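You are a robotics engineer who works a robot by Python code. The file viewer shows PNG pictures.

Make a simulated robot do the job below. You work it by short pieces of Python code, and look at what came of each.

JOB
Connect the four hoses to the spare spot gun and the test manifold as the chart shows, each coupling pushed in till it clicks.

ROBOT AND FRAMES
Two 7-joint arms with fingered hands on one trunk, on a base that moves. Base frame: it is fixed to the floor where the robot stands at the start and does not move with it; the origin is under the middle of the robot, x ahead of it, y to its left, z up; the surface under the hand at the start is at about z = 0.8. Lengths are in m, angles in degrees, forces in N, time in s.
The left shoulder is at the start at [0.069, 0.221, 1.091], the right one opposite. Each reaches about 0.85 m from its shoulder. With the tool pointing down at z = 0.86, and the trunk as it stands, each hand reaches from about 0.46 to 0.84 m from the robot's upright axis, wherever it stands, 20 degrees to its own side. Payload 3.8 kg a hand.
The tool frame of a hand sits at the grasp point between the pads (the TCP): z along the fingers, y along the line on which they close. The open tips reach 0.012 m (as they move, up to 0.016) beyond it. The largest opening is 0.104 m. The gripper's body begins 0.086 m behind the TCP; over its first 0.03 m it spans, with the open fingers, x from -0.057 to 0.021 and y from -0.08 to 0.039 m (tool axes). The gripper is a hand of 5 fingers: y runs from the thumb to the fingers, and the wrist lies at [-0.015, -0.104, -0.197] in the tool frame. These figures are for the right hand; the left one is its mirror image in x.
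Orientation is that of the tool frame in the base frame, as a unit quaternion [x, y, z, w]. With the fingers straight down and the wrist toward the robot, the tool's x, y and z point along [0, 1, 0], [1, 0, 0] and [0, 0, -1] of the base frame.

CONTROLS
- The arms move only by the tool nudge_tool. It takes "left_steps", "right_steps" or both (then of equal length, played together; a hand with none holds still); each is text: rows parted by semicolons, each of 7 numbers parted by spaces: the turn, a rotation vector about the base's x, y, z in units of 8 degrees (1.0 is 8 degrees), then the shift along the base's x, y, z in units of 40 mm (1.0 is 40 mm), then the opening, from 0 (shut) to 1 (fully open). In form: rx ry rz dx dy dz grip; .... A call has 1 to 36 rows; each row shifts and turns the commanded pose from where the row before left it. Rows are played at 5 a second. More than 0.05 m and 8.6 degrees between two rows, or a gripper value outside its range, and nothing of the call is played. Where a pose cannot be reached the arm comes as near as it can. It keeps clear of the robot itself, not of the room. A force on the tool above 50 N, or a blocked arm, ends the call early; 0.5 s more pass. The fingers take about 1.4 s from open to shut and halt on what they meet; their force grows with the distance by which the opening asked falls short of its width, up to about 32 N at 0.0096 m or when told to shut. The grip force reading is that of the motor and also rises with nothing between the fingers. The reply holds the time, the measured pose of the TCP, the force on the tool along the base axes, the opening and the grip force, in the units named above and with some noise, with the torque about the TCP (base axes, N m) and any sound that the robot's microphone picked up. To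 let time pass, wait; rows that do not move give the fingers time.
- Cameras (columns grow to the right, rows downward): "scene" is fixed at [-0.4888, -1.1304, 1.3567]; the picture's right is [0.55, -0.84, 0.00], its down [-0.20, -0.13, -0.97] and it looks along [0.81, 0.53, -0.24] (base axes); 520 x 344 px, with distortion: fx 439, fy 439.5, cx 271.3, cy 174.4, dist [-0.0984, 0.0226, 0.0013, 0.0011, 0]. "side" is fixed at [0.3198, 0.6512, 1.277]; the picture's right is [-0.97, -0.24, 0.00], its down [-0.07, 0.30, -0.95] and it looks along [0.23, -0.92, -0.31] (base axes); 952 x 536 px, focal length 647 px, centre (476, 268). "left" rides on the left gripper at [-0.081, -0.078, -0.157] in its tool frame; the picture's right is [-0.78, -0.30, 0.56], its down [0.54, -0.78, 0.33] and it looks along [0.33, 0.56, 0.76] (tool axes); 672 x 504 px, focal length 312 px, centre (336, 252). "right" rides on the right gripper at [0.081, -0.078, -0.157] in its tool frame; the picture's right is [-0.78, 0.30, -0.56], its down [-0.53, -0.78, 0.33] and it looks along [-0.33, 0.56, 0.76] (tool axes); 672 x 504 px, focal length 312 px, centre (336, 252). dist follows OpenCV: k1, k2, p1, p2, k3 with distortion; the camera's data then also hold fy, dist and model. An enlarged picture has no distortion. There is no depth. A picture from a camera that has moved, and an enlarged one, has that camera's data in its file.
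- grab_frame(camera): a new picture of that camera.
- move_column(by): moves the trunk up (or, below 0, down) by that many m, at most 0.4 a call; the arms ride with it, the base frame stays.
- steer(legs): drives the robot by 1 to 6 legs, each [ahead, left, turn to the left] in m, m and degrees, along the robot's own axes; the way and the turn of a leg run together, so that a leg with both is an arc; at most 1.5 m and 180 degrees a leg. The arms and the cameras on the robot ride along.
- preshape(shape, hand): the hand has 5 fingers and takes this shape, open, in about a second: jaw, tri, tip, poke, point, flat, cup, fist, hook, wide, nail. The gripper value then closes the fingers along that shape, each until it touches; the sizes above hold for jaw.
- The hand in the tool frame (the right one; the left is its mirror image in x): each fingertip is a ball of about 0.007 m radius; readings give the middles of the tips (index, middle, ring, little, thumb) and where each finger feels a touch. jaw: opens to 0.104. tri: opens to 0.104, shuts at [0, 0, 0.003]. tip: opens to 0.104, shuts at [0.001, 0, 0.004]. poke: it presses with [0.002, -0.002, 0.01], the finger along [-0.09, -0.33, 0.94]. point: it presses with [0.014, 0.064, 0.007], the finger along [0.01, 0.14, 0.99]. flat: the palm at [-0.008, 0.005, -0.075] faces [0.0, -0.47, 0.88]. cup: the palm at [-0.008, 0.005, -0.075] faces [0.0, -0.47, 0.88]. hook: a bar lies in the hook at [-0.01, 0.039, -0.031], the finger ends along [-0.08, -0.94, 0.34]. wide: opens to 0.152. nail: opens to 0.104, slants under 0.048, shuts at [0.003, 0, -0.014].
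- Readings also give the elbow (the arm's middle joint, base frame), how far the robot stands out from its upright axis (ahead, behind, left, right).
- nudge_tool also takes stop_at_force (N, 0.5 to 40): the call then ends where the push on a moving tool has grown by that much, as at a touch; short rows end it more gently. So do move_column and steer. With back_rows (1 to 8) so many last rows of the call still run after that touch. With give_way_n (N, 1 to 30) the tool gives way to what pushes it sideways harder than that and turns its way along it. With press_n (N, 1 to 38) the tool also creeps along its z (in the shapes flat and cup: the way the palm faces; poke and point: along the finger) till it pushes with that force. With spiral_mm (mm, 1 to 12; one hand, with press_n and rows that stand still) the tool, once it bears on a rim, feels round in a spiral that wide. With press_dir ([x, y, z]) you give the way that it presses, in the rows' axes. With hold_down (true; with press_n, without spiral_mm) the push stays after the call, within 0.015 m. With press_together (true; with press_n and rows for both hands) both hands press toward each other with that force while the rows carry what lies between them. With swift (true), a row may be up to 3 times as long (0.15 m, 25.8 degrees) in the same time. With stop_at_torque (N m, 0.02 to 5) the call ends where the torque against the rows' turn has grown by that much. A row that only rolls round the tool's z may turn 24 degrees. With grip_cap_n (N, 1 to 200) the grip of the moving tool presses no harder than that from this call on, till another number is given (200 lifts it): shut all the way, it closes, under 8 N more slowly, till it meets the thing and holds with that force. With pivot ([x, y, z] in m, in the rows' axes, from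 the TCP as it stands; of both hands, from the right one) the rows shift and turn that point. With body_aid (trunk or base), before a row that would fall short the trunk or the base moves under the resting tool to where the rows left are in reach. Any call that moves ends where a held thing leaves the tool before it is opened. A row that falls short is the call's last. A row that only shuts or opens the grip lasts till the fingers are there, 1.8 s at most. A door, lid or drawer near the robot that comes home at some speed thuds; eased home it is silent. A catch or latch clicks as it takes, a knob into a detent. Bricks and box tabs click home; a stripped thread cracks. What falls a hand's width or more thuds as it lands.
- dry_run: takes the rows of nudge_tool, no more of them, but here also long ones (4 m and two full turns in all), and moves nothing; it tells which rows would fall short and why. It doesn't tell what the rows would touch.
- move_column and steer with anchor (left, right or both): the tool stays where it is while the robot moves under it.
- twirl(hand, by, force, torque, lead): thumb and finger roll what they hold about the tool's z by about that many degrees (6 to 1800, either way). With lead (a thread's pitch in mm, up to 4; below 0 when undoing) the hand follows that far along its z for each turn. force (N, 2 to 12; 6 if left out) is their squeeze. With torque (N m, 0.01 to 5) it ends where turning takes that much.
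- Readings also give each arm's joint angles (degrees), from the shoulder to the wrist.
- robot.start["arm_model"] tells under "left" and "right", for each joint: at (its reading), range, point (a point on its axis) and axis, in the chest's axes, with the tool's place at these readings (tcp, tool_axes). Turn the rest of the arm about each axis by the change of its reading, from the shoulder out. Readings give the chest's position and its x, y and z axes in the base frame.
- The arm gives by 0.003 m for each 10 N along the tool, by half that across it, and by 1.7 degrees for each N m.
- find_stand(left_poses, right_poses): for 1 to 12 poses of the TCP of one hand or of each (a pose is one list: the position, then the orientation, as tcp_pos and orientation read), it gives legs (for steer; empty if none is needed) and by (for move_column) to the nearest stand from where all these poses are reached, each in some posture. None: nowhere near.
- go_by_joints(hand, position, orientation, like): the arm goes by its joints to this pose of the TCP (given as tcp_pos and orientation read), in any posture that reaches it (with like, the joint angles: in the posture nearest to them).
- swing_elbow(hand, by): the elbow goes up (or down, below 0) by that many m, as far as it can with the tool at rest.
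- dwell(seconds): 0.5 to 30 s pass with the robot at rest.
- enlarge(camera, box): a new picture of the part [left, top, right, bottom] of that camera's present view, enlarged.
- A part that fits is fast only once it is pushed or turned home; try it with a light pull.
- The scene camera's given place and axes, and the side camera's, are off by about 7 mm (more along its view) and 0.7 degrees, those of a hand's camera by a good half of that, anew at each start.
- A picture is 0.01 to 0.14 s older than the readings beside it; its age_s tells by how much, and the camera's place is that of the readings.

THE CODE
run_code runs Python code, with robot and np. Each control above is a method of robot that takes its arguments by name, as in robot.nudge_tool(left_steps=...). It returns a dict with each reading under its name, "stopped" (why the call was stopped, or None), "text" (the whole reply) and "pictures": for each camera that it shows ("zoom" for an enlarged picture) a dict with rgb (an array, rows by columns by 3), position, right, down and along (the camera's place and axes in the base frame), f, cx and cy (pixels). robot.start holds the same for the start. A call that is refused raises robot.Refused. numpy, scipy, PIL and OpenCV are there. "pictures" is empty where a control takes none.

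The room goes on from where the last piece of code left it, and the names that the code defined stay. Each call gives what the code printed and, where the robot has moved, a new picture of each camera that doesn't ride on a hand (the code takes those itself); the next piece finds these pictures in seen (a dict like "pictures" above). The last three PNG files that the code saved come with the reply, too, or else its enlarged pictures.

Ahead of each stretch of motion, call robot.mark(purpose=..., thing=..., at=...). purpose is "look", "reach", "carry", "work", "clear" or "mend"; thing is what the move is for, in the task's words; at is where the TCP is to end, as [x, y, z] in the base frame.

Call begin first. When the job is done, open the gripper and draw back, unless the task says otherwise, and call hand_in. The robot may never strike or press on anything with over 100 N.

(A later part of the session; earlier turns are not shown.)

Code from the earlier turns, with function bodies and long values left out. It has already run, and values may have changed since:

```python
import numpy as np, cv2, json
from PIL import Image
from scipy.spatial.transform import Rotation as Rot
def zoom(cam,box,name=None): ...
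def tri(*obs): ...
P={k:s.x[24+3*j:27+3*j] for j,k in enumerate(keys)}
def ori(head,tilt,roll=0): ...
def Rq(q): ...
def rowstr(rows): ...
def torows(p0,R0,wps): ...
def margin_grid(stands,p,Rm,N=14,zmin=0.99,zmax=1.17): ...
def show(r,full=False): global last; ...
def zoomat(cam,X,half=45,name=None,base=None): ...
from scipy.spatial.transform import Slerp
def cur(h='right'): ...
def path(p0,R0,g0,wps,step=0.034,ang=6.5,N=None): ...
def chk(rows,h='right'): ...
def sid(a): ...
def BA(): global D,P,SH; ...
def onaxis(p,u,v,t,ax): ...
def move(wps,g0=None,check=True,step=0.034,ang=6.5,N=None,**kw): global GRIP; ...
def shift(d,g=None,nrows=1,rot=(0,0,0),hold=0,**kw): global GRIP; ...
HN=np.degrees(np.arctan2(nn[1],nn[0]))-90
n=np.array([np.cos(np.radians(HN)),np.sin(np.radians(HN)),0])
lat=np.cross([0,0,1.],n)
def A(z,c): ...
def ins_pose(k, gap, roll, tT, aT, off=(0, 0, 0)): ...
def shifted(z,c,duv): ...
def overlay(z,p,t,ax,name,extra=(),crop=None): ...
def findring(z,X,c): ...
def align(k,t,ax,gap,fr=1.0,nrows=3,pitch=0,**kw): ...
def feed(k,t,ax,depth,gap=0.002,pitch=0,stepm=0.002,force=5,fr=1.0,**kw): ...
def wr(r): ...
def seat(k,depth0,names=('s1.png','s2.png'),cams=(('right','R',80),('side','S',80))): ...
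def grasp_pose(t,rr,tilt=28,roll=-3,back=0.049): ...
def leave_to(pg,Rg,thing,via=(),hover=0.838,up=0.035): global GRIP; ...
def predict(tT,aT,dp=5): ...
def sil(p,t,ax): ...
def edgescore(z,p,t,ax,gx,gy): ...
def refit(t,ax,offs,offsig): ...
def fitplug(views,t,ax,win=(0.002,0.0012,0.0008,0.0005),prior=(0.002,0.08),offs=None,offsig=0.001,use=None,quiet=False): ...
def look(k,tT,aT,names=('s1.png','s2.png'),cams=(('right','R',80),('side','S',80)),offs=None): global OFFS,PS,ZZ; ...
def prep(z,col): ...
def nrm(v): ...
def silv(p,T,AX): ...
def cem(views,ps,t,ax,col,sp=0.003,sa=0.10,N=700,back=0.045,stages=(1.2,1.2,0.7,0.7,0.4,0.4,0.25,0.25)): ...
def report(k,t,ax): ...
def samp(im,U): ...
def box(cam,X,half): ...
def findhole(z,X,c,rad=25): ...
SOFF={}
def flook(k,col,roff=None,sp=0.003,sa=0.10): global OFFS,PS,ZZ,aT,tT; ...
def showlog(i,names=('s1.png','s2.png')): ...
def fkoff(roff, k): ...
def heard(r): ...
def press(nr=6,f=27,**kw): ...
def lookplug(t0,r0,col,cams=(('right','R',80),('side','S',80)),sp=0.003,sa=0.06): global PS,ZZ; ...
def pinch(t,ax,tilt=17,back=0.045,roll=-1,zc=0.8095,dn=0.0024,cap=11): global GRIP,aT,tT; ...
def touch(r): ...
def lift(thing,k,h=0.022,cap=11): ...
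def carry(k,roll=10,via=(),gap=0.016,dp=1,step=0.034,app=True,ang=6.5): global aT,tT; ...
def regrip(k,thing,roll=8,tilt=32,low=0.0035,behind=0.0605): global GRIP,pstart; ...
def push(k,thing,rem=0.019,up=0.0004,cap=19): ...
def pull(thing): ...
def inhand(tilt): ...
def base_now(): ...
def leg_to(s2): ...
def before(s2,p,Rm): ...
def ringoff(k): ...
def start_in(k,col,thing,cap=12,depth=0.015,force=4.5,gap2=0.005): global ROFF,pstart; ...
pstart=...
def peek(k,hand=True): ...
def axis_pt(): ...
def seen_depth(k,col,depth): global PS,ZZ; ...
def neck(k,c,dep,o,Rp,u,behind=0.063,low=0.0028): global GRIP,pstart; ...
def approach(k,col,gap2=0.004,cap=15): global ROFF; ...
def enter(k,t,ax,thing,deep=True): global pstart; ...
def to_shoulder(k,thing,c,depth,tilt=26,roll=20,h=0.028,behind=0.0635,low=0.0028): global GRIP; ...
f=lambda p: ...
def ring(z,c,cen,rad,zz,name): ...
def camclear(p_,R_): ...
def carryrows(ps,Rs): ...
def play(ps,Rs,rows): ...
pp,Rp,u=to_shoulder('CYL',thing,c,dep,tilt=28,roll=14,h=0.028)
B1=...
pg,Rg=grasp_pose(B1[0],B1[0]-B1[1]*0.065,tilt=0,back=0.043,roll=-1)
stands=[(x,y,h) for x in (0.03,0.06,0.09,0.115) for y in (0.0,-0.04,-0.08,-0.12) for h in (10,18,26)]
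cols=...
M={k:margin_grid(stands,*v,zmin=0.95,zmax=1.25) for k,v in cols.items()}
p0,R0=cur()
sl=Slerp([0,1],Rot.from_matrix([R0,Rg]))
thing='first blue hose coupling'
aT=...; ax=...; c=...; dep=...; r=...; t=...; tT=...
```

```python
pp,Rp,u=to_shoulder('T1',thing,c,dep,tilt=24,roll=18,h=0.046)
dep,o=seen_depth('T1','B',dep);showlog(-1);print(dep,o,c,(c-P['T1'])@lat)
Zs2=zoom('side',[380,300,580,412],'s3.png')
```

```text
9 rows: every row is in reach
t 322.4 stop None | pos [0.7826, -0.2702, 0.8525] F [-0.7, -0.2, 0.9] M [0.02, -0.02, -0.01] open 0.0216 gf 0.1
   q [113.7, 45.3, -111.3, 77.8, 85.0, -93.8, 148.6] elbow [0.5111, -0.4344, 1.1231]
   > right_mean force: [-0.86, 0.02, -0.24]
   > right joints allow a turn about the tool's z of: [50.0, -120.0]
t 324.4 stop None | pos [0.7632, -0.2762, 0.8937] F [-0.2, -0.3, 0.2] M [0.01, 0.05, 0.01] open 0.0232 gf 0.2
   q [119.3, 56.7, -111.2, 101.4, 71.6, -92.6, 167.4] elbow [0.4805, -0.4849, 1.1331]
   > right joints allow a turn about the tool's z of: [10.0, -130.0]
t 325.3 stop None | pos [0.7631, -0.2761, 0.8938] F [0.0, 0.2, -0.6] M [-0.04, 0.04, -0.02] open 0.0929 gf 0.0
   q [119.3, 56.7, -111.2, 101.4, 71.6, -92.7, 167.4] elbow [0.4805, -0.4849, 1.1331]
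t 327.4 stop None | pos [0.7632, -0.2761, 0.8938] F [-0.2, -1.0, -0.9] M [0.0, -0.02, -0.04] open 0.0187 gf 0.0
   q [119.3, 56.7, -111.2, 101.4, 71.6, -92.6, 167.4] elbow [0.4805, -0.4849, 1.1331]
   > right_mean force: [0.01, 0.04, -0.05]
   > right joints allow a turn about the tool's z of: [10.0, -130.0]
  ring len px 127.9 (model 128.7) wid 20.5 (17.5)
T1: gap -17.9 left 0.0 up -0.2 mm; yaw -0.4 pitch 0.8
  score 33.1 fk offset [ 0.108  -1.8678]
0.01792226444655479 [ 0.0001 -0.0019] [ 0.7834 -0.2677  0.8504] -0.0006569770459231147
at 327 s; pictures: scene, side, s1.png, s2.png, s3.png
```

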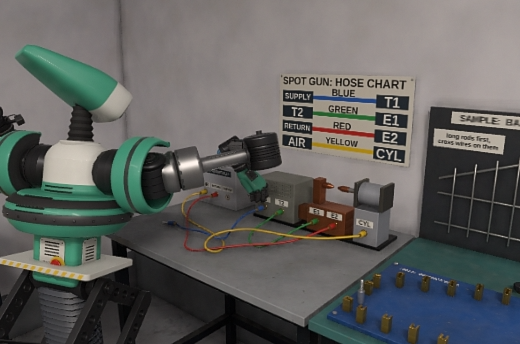

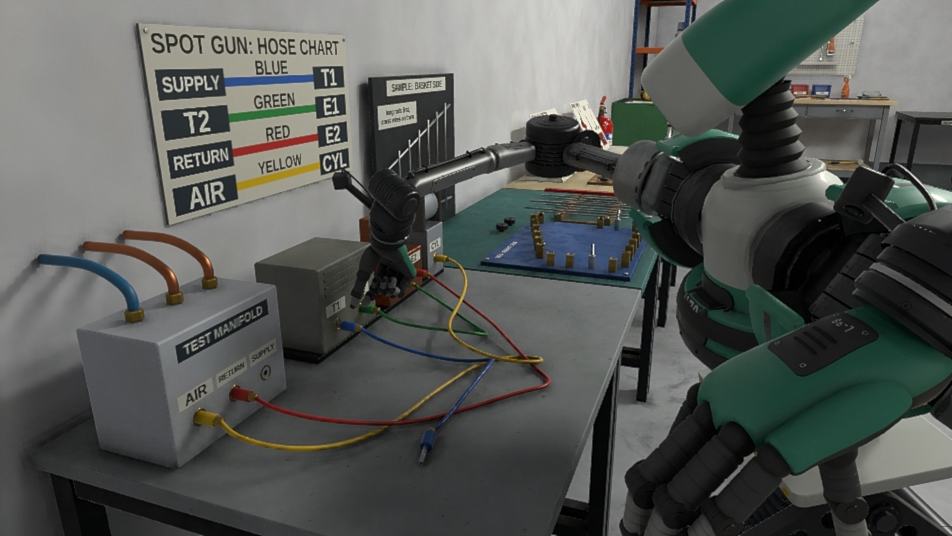

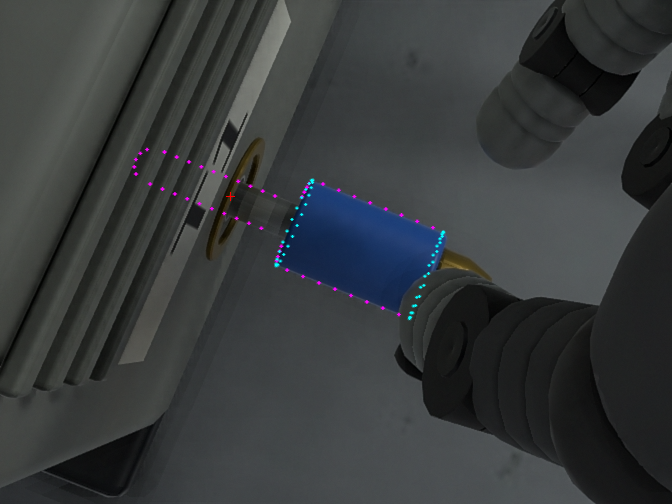

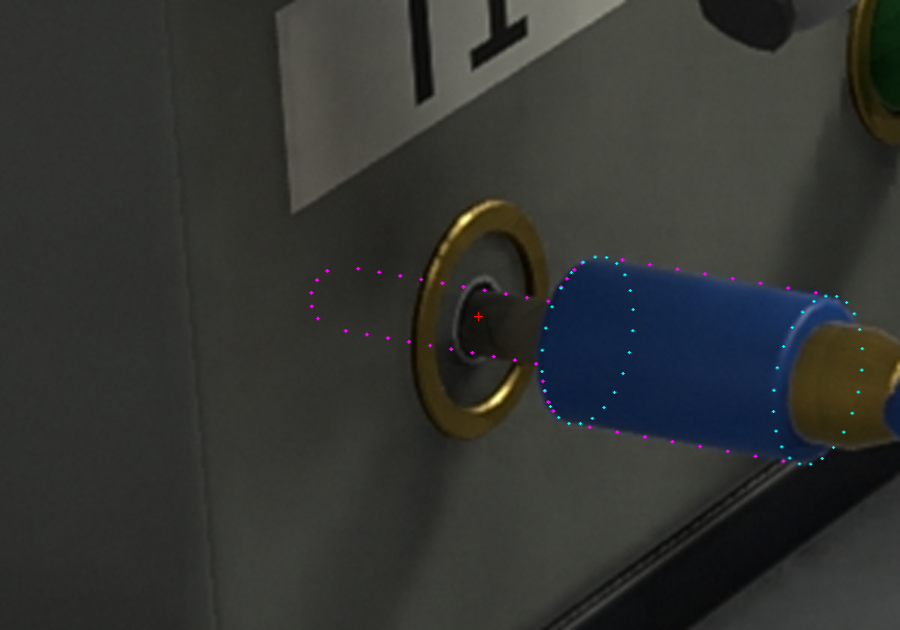

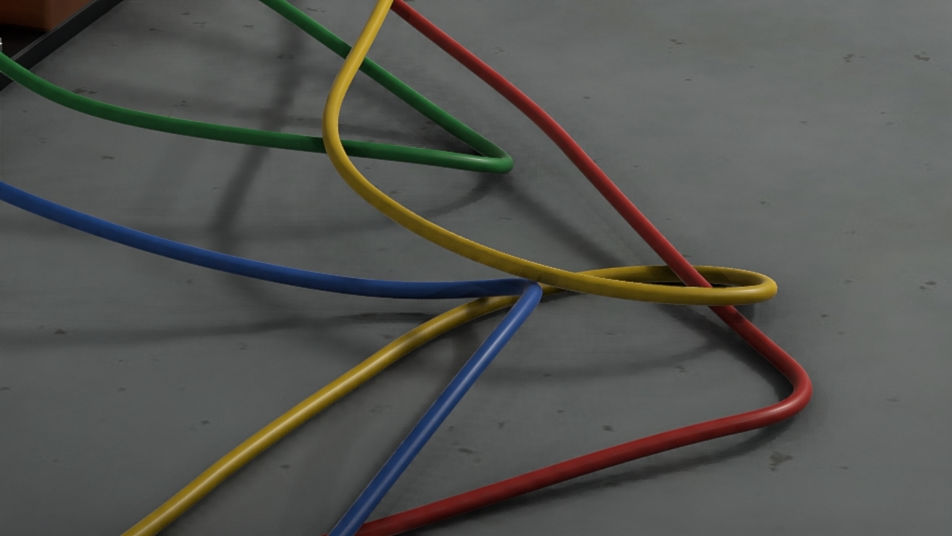

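```python
if neck('T1',c,dep,o+np.array([0,0.0008]),Rp,u): ok=push('T1','blue hose coupling',rem=0.03-dep);print(ok)
a,b=peek('T1')
Zs=zoom('side',[370,405,490,485],'s3.png')
```

```text
t 330.5 stop None | pos [0.7613, -0.2681, 0.8498] F [-0.8, 1.5, 0.6] M [0.03, -0.03, -0.02] open 0.0046 gf 5.3
   q [115.6, 54.8, -113.4, 100.7, 69.8, -88.3, 170.8] elbow [0.4863, -0.4726, 1.1247]
   > right_mean force: [-0.79, 0.83, 0.1]
   > right_touch: [[0.0021, 0.004, 0.0031], -, -, -, [0.0018, -0.0064, 0.0019]]
   > right joints allow a turn about the tool's z of: [0.0, -140.0]
   F n/lat/z [-0.9  0.7  0.1] M n/lat/z [ 0.03 -0.03 -0.02] adv 0.0000 [0.0012, 0.009, 0.0044] [0.0003, -0.0117, 0.0032]
on the neck: True
t 332.8 stop None | pos [0.7795, -0.2683, 0.8442] F [-22.5, 4.5, -1.3] M [-0.01, 0.02, -0.14] open 0.0036 gf 19.8
   q [114.0, 52.4, -112.7, 94.9, 70.7, -87.2, 167.6] elbow [0.4926, -0.4647, 1.1164]
   > right_mean force: [-15.92, 3.41, -0.34]
   > right_still pressing with: 27
   > right_touch: [[0.0021, 0.0052, 0.0007], -, -, -, [-0.0075, -0.0068, -0.0051]]
   > right joints allow a turn about the tool's z of: [10.0, -360.0]
   F n/lat/z [-16.2   1.7  -0.3] M n/lat/z [-0.01  0.02 -0.14] adv 0.0181 [0.0003, 0.0071, 0.0036] [-0.0115, -0.0068, 0.001]
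t 334.1 stop None | pos [0.7828, -0.2693, 0.8429] F [-21.1, 5.4, -0.4] M [-0.03, 0.01, -0.19] open 0.0036 gf 19.2
   q [113.8, 52.0, -112.6, 93.9, 70.7, -86.9, 167.1] elbow [0.4973, -0.4632, 1.1181]
   > right_mean force: [-22.68, 5.71, -0.56]
   > right_still pressing with: 27
   > right_touch: [[0.0021, 0.0053, -0.0002], -, -, -, [-0.0089, -0.0078, -0.005]]
   > right joints allow a turn about the tool's z of: [10.0, -360.0]
   F n/lat/z [-23.2   3.2  -0.6] M n/lat/z [-0.03  0.01 -0.19] adv 0.0215 [0.0003, 0.0071, 0.0036] [-0.0116, -0.007, 0.0005]
t 335.2 stop None | pos [0.787, -0.2692, 0.8452] F [-18.0, 5.0, -0.5] M [-0.02, 0.02, -0.15] open 0.0036 gf 18.5
   q [113.5, 51.4, -112.4, 92.5, 70.8, -86.7, 166.5] elbow [0.4927, -0.4625, 1.1191]
   > right_mean force: [-19.74, 4.95, -1.09]
   > right_still pressing with: 27
   > right_touch: [[0.0015, 0.0055, 0.0004], -, -, -, [-0.0091, -0.0059, -0.0044]]
   > right joints allow a turn about the tool's z of: [10.0, -360.0]
   F n/lat/z [-20.2   2.8  -1.1] M n/lat/z [-0.02  0.02 -0.15] adv 0.0257 [0.0003, 0.0071, 0.0036] [-0.0116, -0.007, 0.0005]
t 335.7 stop None | pos [0.7862, -0.2689, 0.8438] F [-13.4, 3.8, -0.4] M [-0.01, -0.02, -0.17] open 0.0033 gf 19.2
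   q [113.5, 51.6, -112.3, 93.1, 70.4, -87.0, 166.9] elbow [0.4948, -0.4606, 1.1167]
   > right_touch: [[0.0016, 0.0052, 0.0003], -, -, -, [-0.0091, -0.007, -0.0053]]
   > right joints allow a turn about the tool's z of: [10.0, -360.0]
False
at 336 s; pictures: scene, side, s1.png, s2.png, s3.png
```

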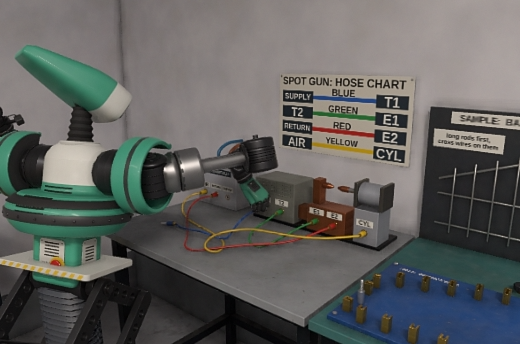

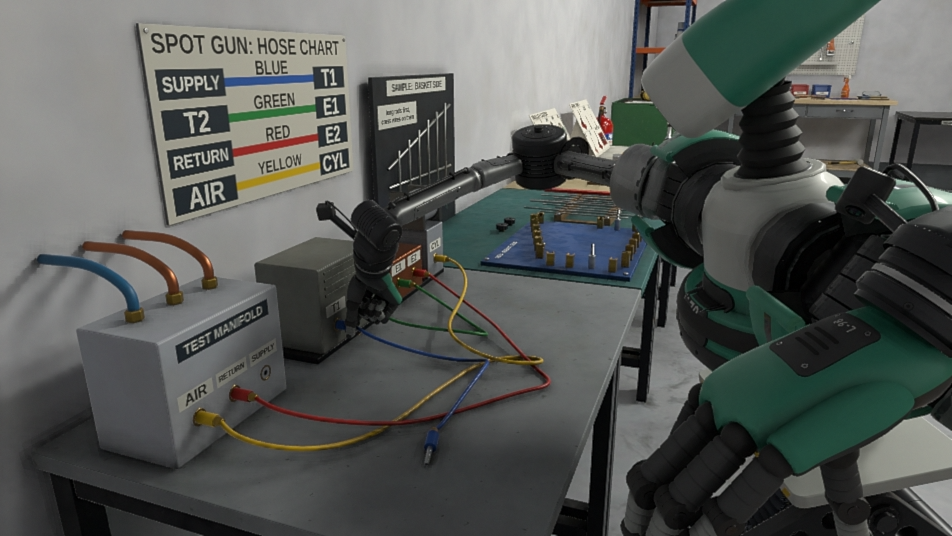

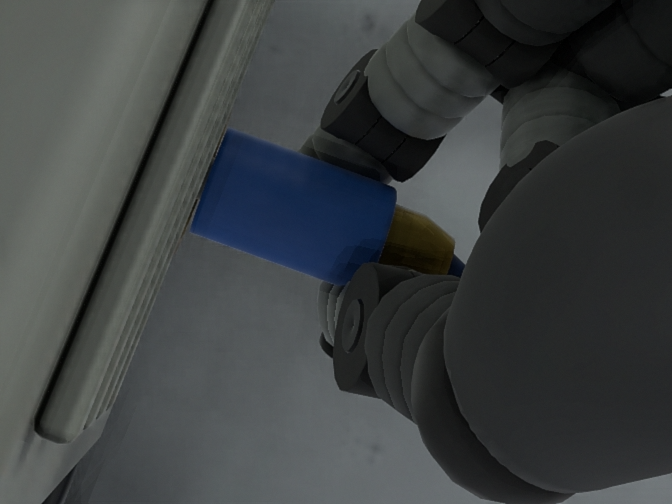

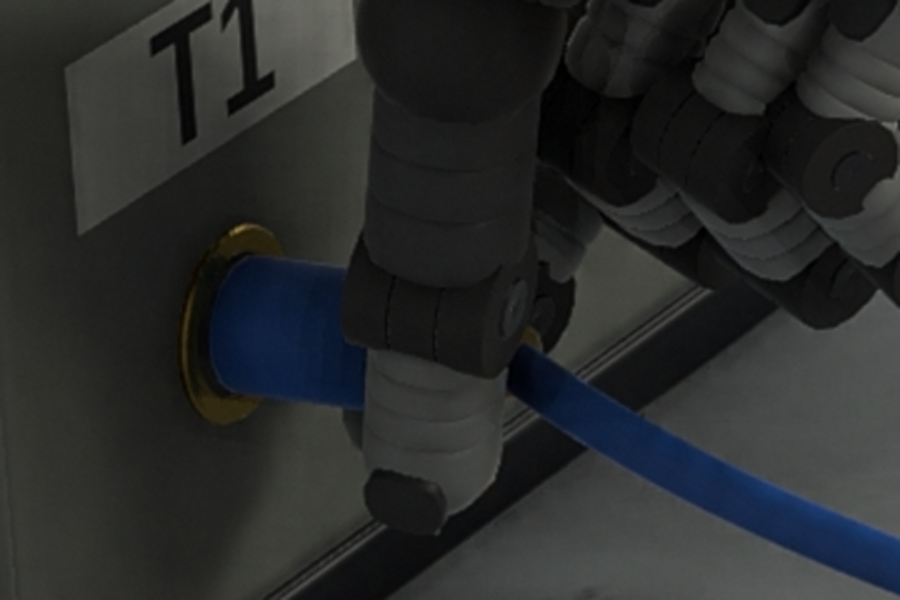

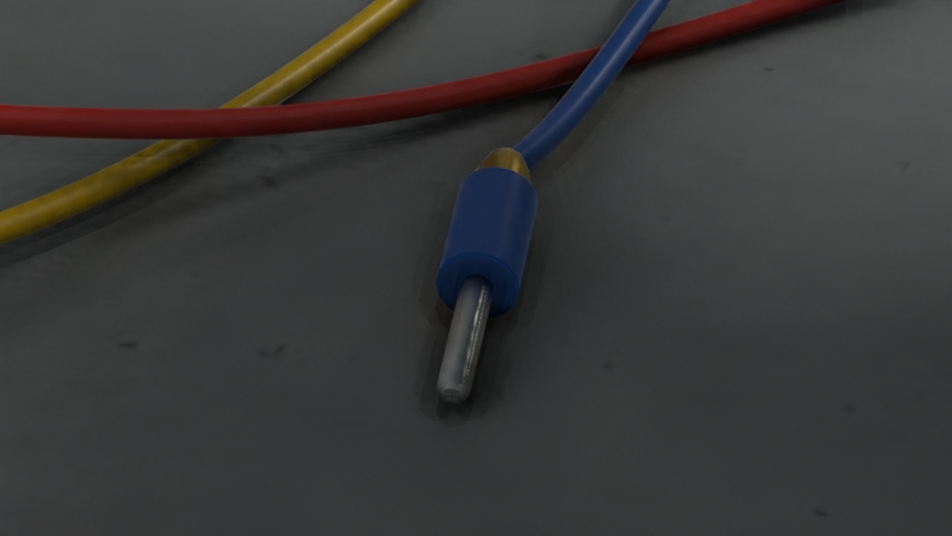

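```python
ps=shifted(b,'S',SOFF['T1'])
overlay(b,ps,P['T1']+n*0.030,n,'s1.png',crop=150);overlay(b,ps,P['T1']+n*0.027,n,'s2.png',crop=150)
t,ax,sc=cem([(b,'S')],[ps],P['T1']+n*0.028,n.copy(),'B',sp=0.001,sa=0.005);report('T1',t,ax)
print(Rp,u,cur())
```

```text
T1: gap -28.5 left 0.1 up -0.0 mm; yaw 0.2 pitch -0.1
[[ 0.8947 -0.1025  0.4348]
 [-0.2234 -0.9455  0.2368]
 [ 0.3868 -0.309  -0.8688]] [ 0.0333  0.3072 -0.9511] (array([ 0.7862, -0.2689,  0.8438]), array([[ 0.9002, -0.1078,  0.4218],
       [-0.2241, -0.9454,  0.2367],
       [ 0.3733, -0.3076, -0.8752]]))
at 336 s; pictures: s1.png, s2.png
```

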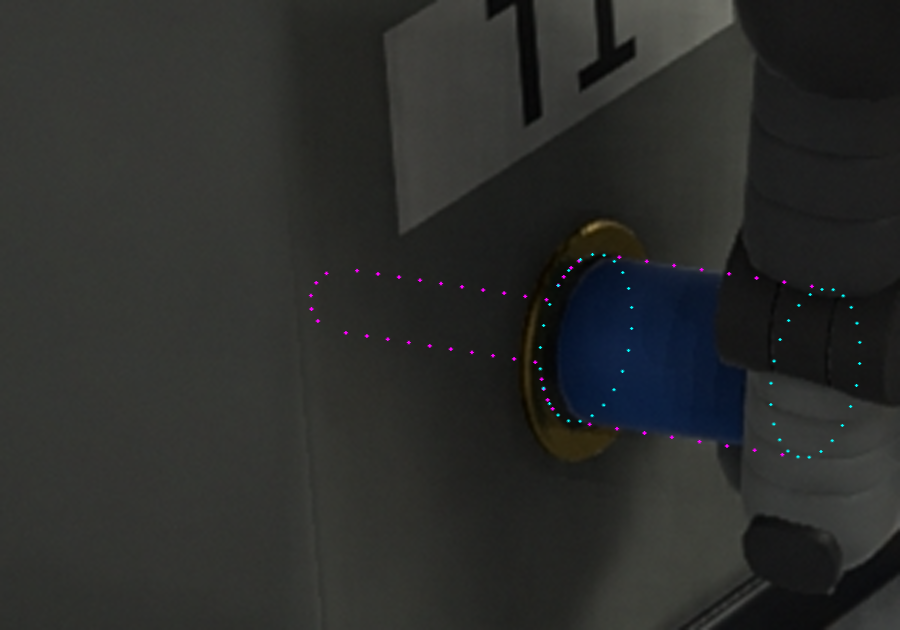

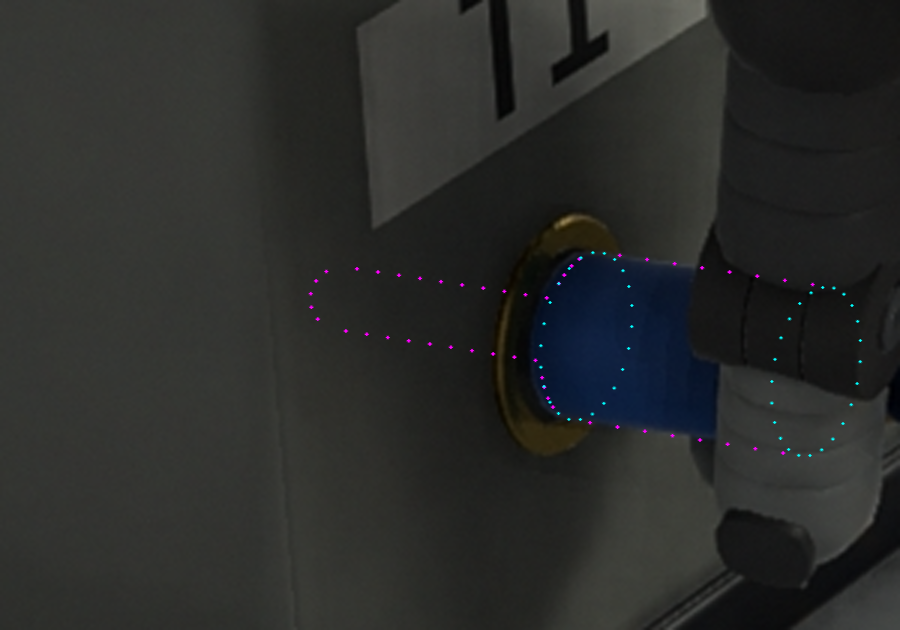

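```python
robot.mark(purpose='mend',thing='take the neck of the blue hose coupling again and push it home in T1',at=list(map(float,P['T1']-n*0.032)))
r=robot.nudge_tool(right_steps=rowstr([[0,0,0]+list(-n*0.004/0.04)+[0.1],[0]*6+[0.2]]));GRIP=0.2;show(r)
dep=0.0283
if neck('T1',c,dep,o+np.array([0,0.0008]),Rp,u,low=0.0012):
    r=robot.nudge_tool(right_steps=rowstr([[0,0,0]+list((n*0.003+[0,0,0.0004])/0.04)+[0]]+[[0]*7]*7),press_n=29,press_dir=list(map(float,n)),hold_down=True,grip_cap_n=19);show(r);wr(r)
    if heard(r): pull('blue hose coupling in T1')
    elif (cur()[0]-pstart)@n<0.009:
        r=press(5,f=33,hold_down=True)
        if heard(r): pull('blue hose coupling in T1')
        else: shift(-n*0.004)
    else: shift(-n*0.004)
a,b=peek('T1')
```

```text
t 337.0 stop None | pos [0.7884, -0.2702, 0.8488] F [0.4, 0.8, -0.2] M [0.02, 0.01, 0.02] open 0.0228 gf 0.0
   q [113.8, 52.0, -112.0, 93.5, 70.0, -87.1, 166.9] elbow [0.495, -0.4643, 1.1173]
   > right joints allow a turn about the tool's z of: [10.0, -360.0]
t 339.8 stop None | pos [0.7715, -0.27, 0.8514] F [-2.2, -0.8, 1.0] M [0.0, -0.03, 0.02] open 0.0094 gf 12.2
   q [114.4, 54.1, -111.7, 98.1, 69.5, -88.7, 168.9] elbow [0.4887, -0.4738, 1.1195]
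   > right_mean force: [-1.54, -0.16, -0.14]
   > right_touch: [[0.0013, 0.0037, 0.0031], -, -, -, [0.0005, -0.0081, 0.0035]]
   > right joints allow a turn about the tool's z of: [10.0, -140.0]
   F n/lat/z [-1.5 -0.3 -0.1] M n/lat/z [ 0.   -0.03  0.02] adv 0.0000 [0.0008, 0.0068, 0.003] [0.0001, -0.0133, 0.0022]
on the neck: True
t 341.5 stop None | pos [0.7777, -0.2717, 0.8523] F [-27.2, 1.9, 0.8] M [-0.03, 0.13, -0.15] open 0.0055 gf 18.8
   q [113.7, 52.8, -111.2, 94.9, 70.5, -88.6, 166.8] elbow [0.4915, -0.4641, 1.1187]
   > right_mean force: [-21.32, 0.87, 0.21]
   > right_still pressing with: 29
   > right_touch: [[0.0026, 0.0065, 0.0039], -, -, -, [-0.0031, -0.007, 0.0027]]
   > right joints allow a turn about the tool's z of: [10.0, -360.0]
   > heard: snap
   F n/lat/z [-21.3  -1.4   0.2] M n/lat/z [-0.04  0.13 -0.15] adv 0.0063 [0.0012, 0.0075, 0.0033] [-0.0041, -0.0124, 0.0023]
t 342.9 stop None | pos [0.7736, -0.271, 0.852] F [5.6, -1.3, -0.9] M [-0.03, -0.02, -0.02] open 0.0035 gf 18.6
   q [113.8, 54.2, -110.8, 98.0, 69.1, -89.1, 168.9] elbow [0.4872, -0.4726, 1.1166]
   > right_mean force: [-3.86, -0.53, 0.04]
   > right_touch: [[0.0022, 0.0043, 0.0041], -, -, -, [-0.0003, -0.007, 0.0032]]
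   > right joints allow a turn about the tool's z of: [10.0, -140.0]
   F n/lat/z [-3.8 -0.9  0. ] M n/lat/z [-0.03 -0.02 -0.02] adv 0.0022 [0.0021, 0.0062, 0.0039] [-0.0014, -0.0113, 0.003]
at 343 s; pictures: scene, side, s1.png, s2.png
```

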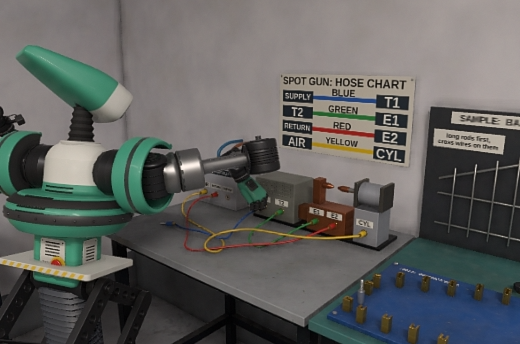

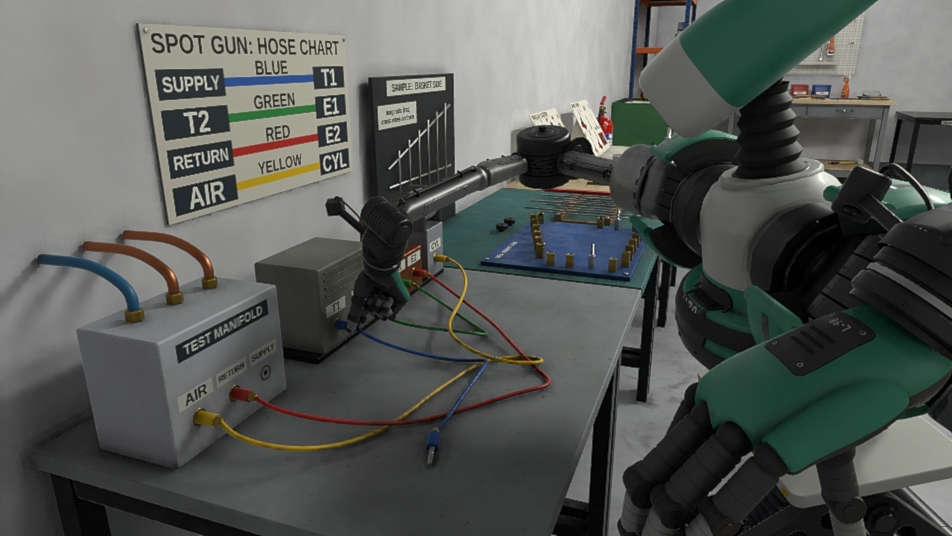

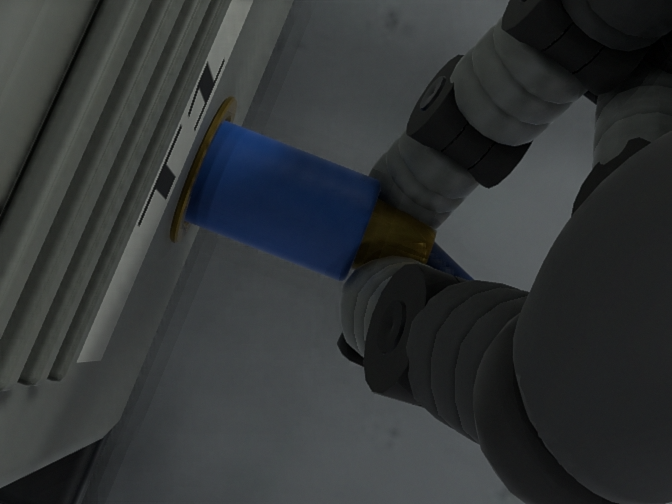

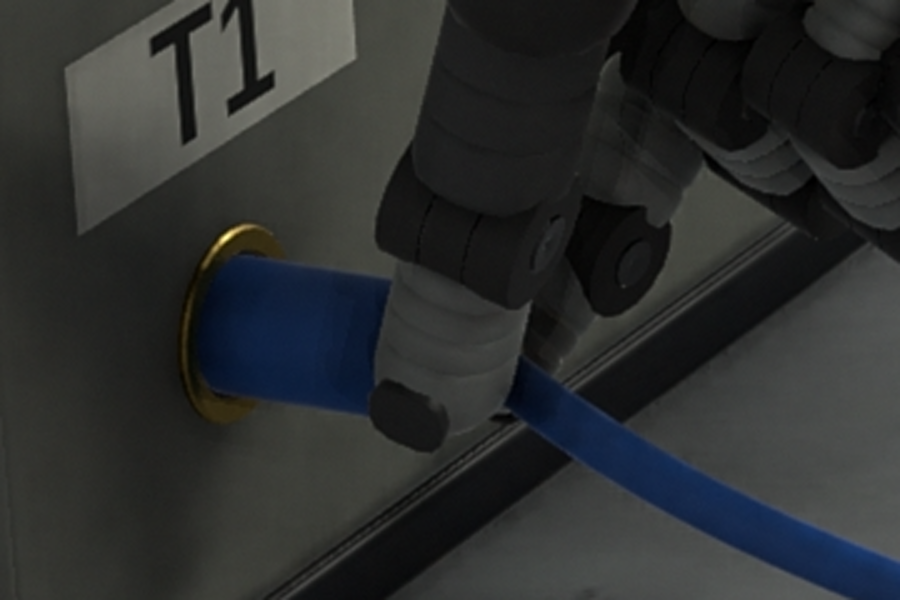

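```python
Zs=zoom('side',[370,405,490,485],'s1.png')
Zc=zoom('scene',[140,195,226,252],'s2.png')
```

```text
at 343 s; pictures: s1.png, s2.png
```

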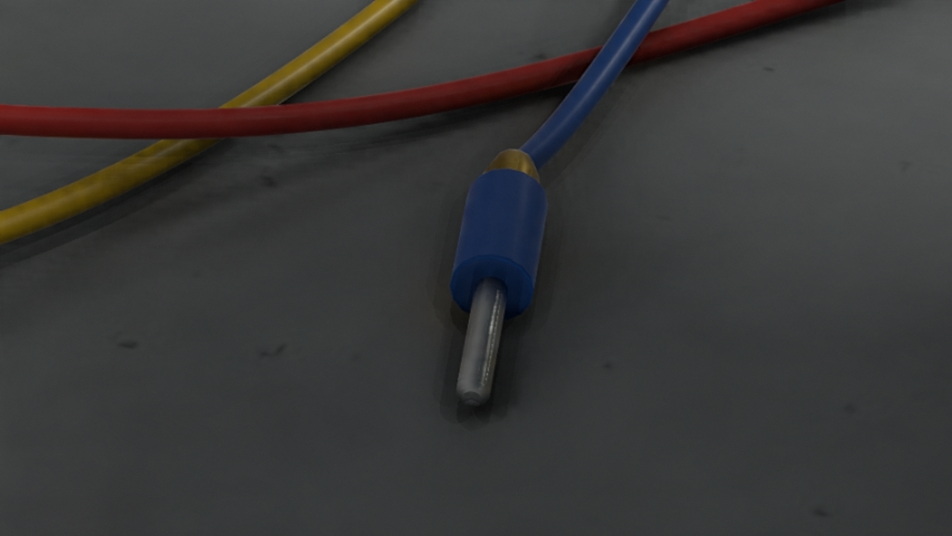

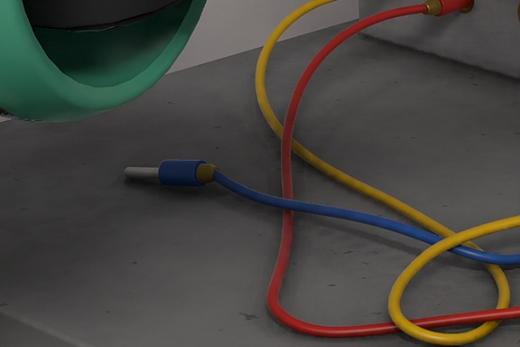

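```python
t0,e1=tri((A(Zs,'S'),473,397),(A(Zc,'C'),125,173));r0,e2=tri((A(Zs,'S'),513,162),(A(Zc,'C'),213,173))
print(t0,e1,r0,e2,np.linalg.norm(t0-r0),np.degrees(np.arctan2(*(t0-r0)[1::-1])))
pg,Rg=grasp_pose(t0,r0,tilt=0,back=0.043,roll=-1);pg[2]=0.813;print(pg)
tT=np.array([0.0435,-0.004,0.007]);aT=nrm(np.array([0.999,-0.06,0.08]))
p0,R0=cur();pi_,Ri=ins_pose('SUPPLY',0.043,20,tT,aT)
s=[tuple(base_now())];print(margin_grid(s,pg,Rg,zmin=0.95,zmax=1.25))
for ro in (14,18,22):
    pi_,Ri=ins_pose('SUPPLY',0.043,ro,tT,aT)
    w=[(p0-n*0.04+[0,0,0.05],R0,0),(np.array([0.62,-0.12,0.89]),ori(60,8,6),0),(pg+[0,0,0.03],Rg,0),(pg,Rg,0),(pg+[0,0,0.03],Rg,0),(np.array([0.64,-0.05,0.885]),ori(45,2,8),0),(pi_,Ri,0),(pi_+n*0.066,Ri,0),(P['SUPPLY']-n*0.05+[0,0,0.045],ori(HN,22,20),0),(P['SUPPLY']-n*0.05,ori(HN,22,20),0),(P['SUPPLY']-n*0.025,ori(HN,22,20),0)]
    print(ro,robot.dry_run(right_steps=rowstr(torows(p0,R0,w)))['text'][:300])
for tl,ro in ((20,15),(20,22),(24,15),(24,22)):
    print(tl,ro,[margin_grid(s,P['SUPPLY']-n*d_,ori(HN,tl,ro),zmin=0.95,zmax=1.25) for d_ in (0.048,0.028)])
```

```text
[0.5519 0.0115 0.8035] [0.0012, 0.0012] [ 0.5639 -0.0508  0.813 ] [0.0014, 0.0014] 0.06416330714850017 100.89938858778577
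[ 0.5608 -0.0301  0.813 ]
[18.7122]
14 every row is in reach
right fingertips at the last pose, as now bent (base frame): [[0.803, -0.082, 0.845], [0.769, -0.09, 0.899], [0.752, -0.085, 0.899], [0.739, -0.084, 0.899], [0.802, -0.065, 0.851]]
18 every row is in reach
right fingertips at the last pose, as now bent (base frame): [[0.803, -0.082, 0.845], [0.769, -0.09, 0.899], [0.752, -0.085, 0.899], [0.739, -0.084, 0.899], [0.802, -0.065, 0.851]]
22 every row is in reach
right fingertips at the last pose, as now bent (base frame): [[0.803, -0.082, 0.845], [0.769, -0.09, 0.899], [0.752, -0.085, 0.899], [0.739, -0.084, 0.899], [0.802, -0.065, 0.851]]
20 15 [array([7.077]), array([10.8424])]
20 22 [array([7.5387]), array([10.1103])]
24 15 [array([5.6116]), array([8.8966])]
24 22 [array([5.6905]), array([8.6926])]
at 343 s; pictures: scene, side
```

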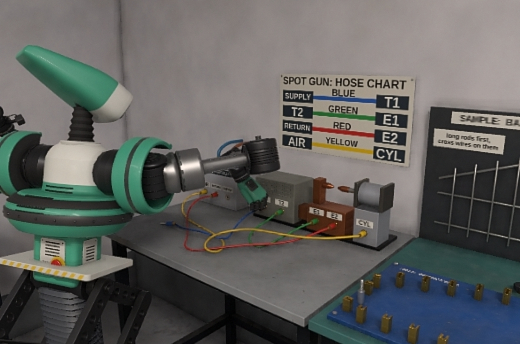

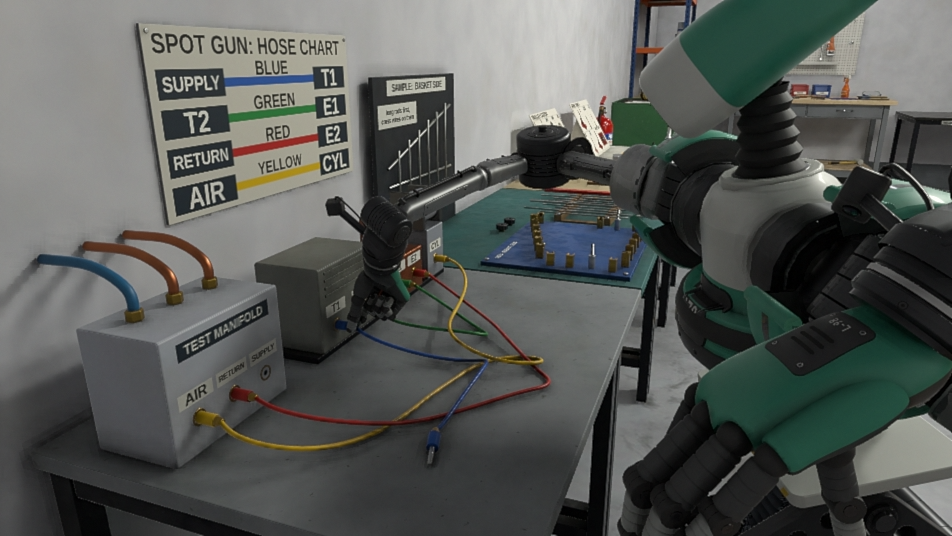

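```python
pg,Rg=grasp_pose(t0,r0,tilt=-2,back=0.043,roll=-1);pg[2]=0.813
robot.mark(purpose='clear',thing='blue hose coupling in T1',at=[0.73,-0.24,0.905])
r=robot.nudge_tool(right_steps=rowstr([[0]*6+[0.2]]));GRIP=0.2;show(r)
p0,R0=cur();sl=Slerp([0,1],Rot.from_matrix([R0,Rg]))
r=move([(p0-n*0.008-u*0.02,sl(0.02).as_matrix(),0.22),(np.array([0.73,-0.24,0.905]),sl(0.17).as_matrix(),0.3)],step=0.02)
r=robot.preshape(shape='tri',hand='right');GRIP=1;show(r)
thing='second blue hose coupling'
robot.mark(purpose='reach',thing=thing,at=list(map(float,pg)))
r=move([(np.array([0.63,-0.12,0.895]),sl(0.62).as_matrix(),0.4),(np.array([0.575,-0.045,0.865]),sl(0.92).as_matrix(),0.24),(np.array([pg[0],pg[1],0.841]),Rg,0.24)],step=0.036,ang=7)
t,ax=lookplug(t0,r0,'B');print(t,ax)
```

```text
t 345.1 stop None | pos [0.7728, -0.2705, 0.8528] F [-0.1, 0.3, -0.2] M [-0.01, -0.03, 0.04] open 0.0214 gf 0.0
   q [113.7, 54.2, -110.7, 97.8, 69.1, -89.1, 168.7] elbow [0.4892, -0.4705, 1.1163]
   > right_mean force: [0.53, 0.25, -0.38]
   > right joints allow a turn about the tool's z of: [10.0, -140.0]
6 rows: every row is in reach
t 346.7 stop None | pos [0.7271, -0.239, 0.9046] F [0.0, 0.7, 0.1] M [0.03, 0.01, 0.01] open 0.0301 gf 0.0
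   q [120.7, 57.0, -110.0, 111.3, 67.7, -94.4, 157.0] elbow [0.4785, -0.4881, 1.1377]
   > right joints allow a turn about the tool's z of: [20.0, -110.0]
t 347.6 stop None | pos [0.7276, -0.2397, 0.9049] F [-0.2, 0.1, 0.0] M [0.02, 0.02, 0.01] open 0.0961 gf 0.0
   q [120.6, 57.1, -110.0, 111.3, 67.7, -94.4, 156.9] elbow [0.479, -0.4876, 1.1364]
15 rows: every row is in reach
t 351.2 stop None | pos [0.5605, -0.0298, 0.8405] F [-0.8, 0.1, -0.1] M [-0.01, 0.0, 0.03] open 0.0396 gf 0.1
   q [118.8, 29.4, -114.2, 125.8, 54.9, -80.0, 108.0] elbow [0.527, -0.3576, 1.1512]
   > right joints allow a turn about the tool's z of: [80.0, -250.0]
fit: n 87 inl 85 tip [0.5533 0.0098 0.7996] head 100.6 pitch -7.7 off mm [-0.4509  0.2202]
[0.5533 0.0098 0.7996] [-0.1828  0.974  -0.1335]
at 351 s; pictures: scene, side, s1.png, s2.png
```

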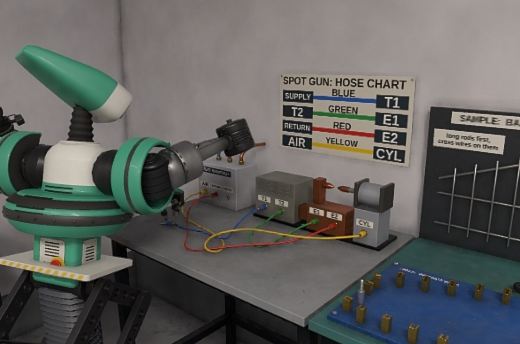

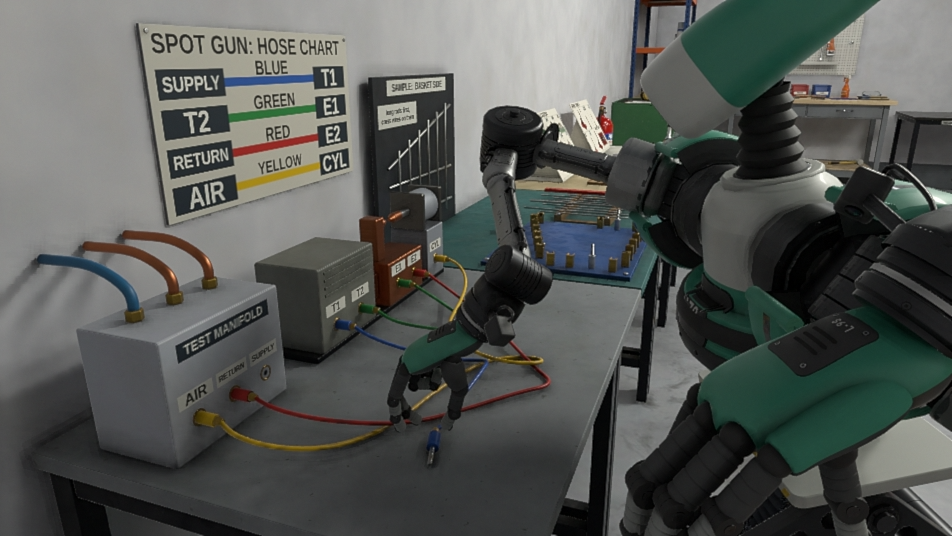

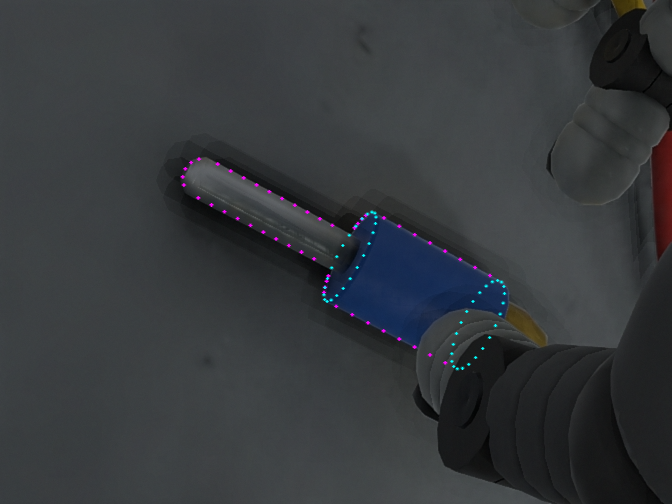

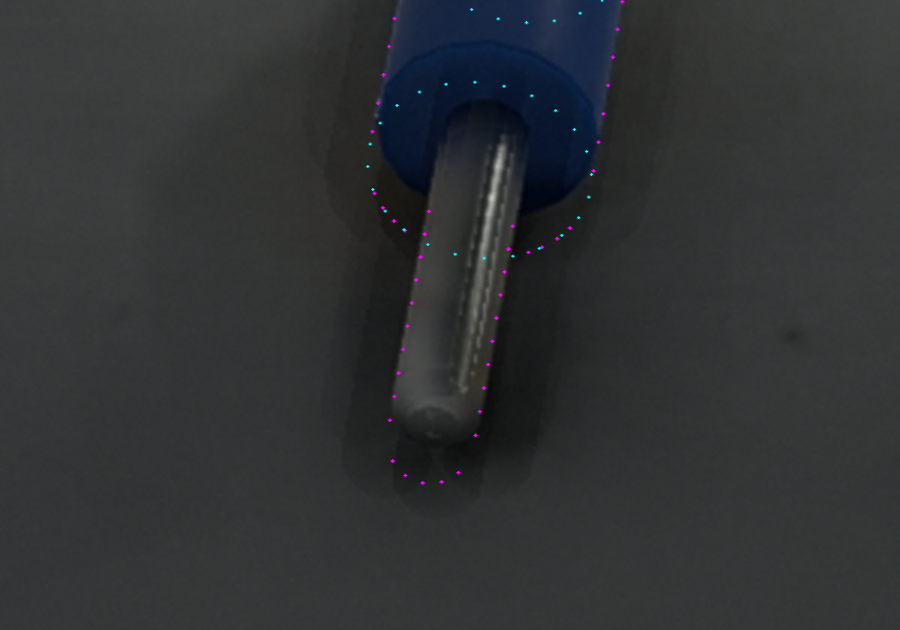

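```python
robot.mark(purpose='reach',thing=thing,at=list(map(float,pg)))
r=pinch(t,ax,tilt=-2.0,back=0.043,cap=16,dn=0.0018,roll=-1,zc=0.8105)
res=None;dep=None
if r is not None:
    print(tT,aT,touch(r));tc=touch(r)
    tT=np.array([0.043,-0.004,0.0085]);aT=nrm(np.array([0.999,-0.055,0.09]))
    if tc[1] is not None and lift(thing,'SUPPLY',cap=22,h=0.024):
        r=carry('SUPPLY',roll=18,dp=0,gap=0.043,app=False,via=[(0.605,-0.028,0.875,0.28),(0.68,-0.045,0.877,0.68)],ang=6.5,step=0.03)
        res=approach('SUPPLY','B',cap=22)
        if res is not None:
            t,ax,sc=res;print(tT,aT)
            if abs(ax[2])<0.06 and abs(ax@lat)<0.07 and np.linalg.norm(t-P['SUPPLY']+n*0.004)<0.005:
                dep=enter('SUPPLY',t,ax,thing);c=axis_pt();print(c)
        a,b=peek('SUPPLY',hand=False);Image.open('s2.png').save('s3.png');showlog(-1)
        if res is not None: showlog(-2,names=('s1.png','x.png'));showlog(-1,names=('x.png','s2.png'));Image.open('s1.png').save('s1.png');Image.open('s3.png').save('s3.png')
```

```text
grasp [ 0.5594 -0.0297  0.8143]
t 354.2 stop stopped in row 10 (right hand): the force on the tool changed by as much as was asked; the commanded pose now lies on the row's line, as far along as the tool got | pos [0.561, -0.0282, 0.8129] F [0.2, -0.6, 1.1] M [0.0, 0.04, -0.01] open 0.025 gf 0.1
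   q [115.1, 28.2, -116.9, 124.2, 50.3, -78.2, 110.5] elbow [0.5292, -0.3526, 1.1429]
   > right_touch: [-, -, -, -, [0.0034, -0.0244, 0.0117]]
   > right joints allow a turn about the tool's z of: [80.0, -60.0]
   > stopped in row 10 (right hand): the force on the tool changed by as much as was asked; the commanded pose now lies on the row's line, as far along as the tool got
t 355.6 stop None | pos [0.5599, -0.03, 0.8123] F [-1.0, 0.7, 4.6] M [0.0, 0.09, -0.03] open 0.0082 gf 15.6
   q [115.1, 28.4, -116.9, 124.5, 50.4, -78.2, 110.5] elbow [0.5292, -0.3526, 1.1429]
   > right_mean force: [-1.8, 0.13, 5.66]
   > right_touch: [[0.008, 0.0058, 0.0039], [-0.0091, 0.0074, 0.0027], -, -, [0.0016, -0.0107, 0.0045]]
   > right joints allow a turn about the tool's z of: [80.0, -60.0]
[0.0083, 0.0099, 0.0042] [0.0003, -0.014, 0.0024]
tip heights [np.float64(0.8080227603118663), np.float64(0.809689250297025)]
[ 0.0431 -0.0016  0.0064] [ 0.9943 -0.0031  0.1068] [[0.008, 0.0058, 0.0039], [-0.0091, 0.0074, 0.0027], None, None, [0.0016, -0.0107, 0.0045]]
t 356.6 stop None | pos [0.5583, -0.0309, 0.8341] F [0.1, 0.2, -0.1] M [0.03, 0.02, 0.03] open 0.0069 gf 22.1
   q [117.1, 29.7, -114.6, 125.9, 53.3, -79.7, 108.7] elbow [0.5274, -0.358, 1.1511]
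   > right_touch: [[0.0091, 0.0056, 0.0041], [-0.0089, 0.0066, 0.0044], -, -, [0.0003, -0.0106, 0.0034]]
   > right joints allow a turn about the tool's z of: [80.0, -60.0]
[0.0094, 0.01, 0.0031] [0.0003, -0.014, 0.0024]
contact below tip centres by 1.0 mm
20 rows: every row is in reach
t 360.9 stop None | pos [0.7432, -0.0758, 0.8533] F [-0.2, -0.9, -0.4] M [0.01, -0.02, 0.06] open 0.0072 gf 21.7
   q [105.0, 19.8, -99.4, 65.1, 86.5, -100.7, 161.5] elbow [0.5361, -0.3035, 1.1084]
   > right_touch: [[0.0099, 0.0063, 0.0042], [-0.0069, 0.0057, 0.003], -, -, [0.0034, -0.0105, 0.0029]]
   > right joints allow a turn about the tool's z of: [20.0, -150.0]
[0.0094, 0.01, 0.0031] [0.0033, -0.0141, 0.0026]
  ring len px 171.4 (model 173.9) wid 19.3 (11.7)
  roff [-1.3577 -9.7799] score 26.6 SUPPLY: gap 42.5 left -3.1 up 1.1 mm; yaw -3.4 pitch 1.3
shift [38.5146 -3.5928 -0.0958] rot [0.1387 1.2794 3.3701]
t 363.5 stop None | pos [0.7807, -0.0805, 0.8538] F [0.5, -0.4, -0.3] M [-0.01, -0.03, 0.0] open 0.0072 gf 22.0
   q [104.0, 13.8, -99.3, 49.3, 84.9, -100.1, 148.4] elbow [0.533, -0.2714, 1.0976]
   > right_mean force: [0.46, -0.09, -0.23]
   > right_touch: [[0.0096, 0.0058, 0.0039], [-0.0066, 0.0077, 0.003], -, -, [0.0019, -0.0088, 0.0027]]
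   > right joints allow a turn about the tool's z of: [20.0, -130.0]
  roff [-1.3577 -9.7799] score 15.4 SUPPLY: gap 5.7 left -2.6 up -0.5 mm; yaw -0.8 pitch -0.4
[0.0426 0.0004 0.0074] [0.9986 0.0097 0.0522]
shift [3.8822 1.7549 0.2282] rot [-0.0326 -0.301   0.5652]
t 365.6 stop stopped in row 5 (right hand): the force on the tool changed by as much as was asked; the commanded pose now lies on the row's line, as far along as the tool got | pos [0.7886, -0.0777, 0.8529] F [-0.7, -0.4, -1.4] M [-0.01, 0.03, 0.09] open 0.0072 gf 21.7
   q [103.7, 12.6, -99.2, 46.9, 84.2, -99.4, 146.7] elbow [0.5338, -0.2658, 1.0968]
   > right_touch: [[0.0086, 0.0057, 0.0037], [-0.0077, 0.0071, 0.0034], -, -, [0.0003, -0.0086, 0.0035]]
   > right joints allow a turn about the tool's z of: [20.0, -130.0]
   > stopped in row 5 (right hand): the force on the tool changed by as much as was asked; the commanded pose now lies on the row's line, as far along as the tool got
   F n/lat/z [-0.7 -0.5 -1.4] M n/lat/z [-0.01  0.03  0.09] adv 0.0076 [0.0094, 0.01, 0.0031] [-0.0003, -0.0141, 0.0035]
expected depth 1.9 mm
[ 0.789  -0.0756  0.8499]
at 366 s; pictures: scene, side, s2.png, s1.png, s3.png
```

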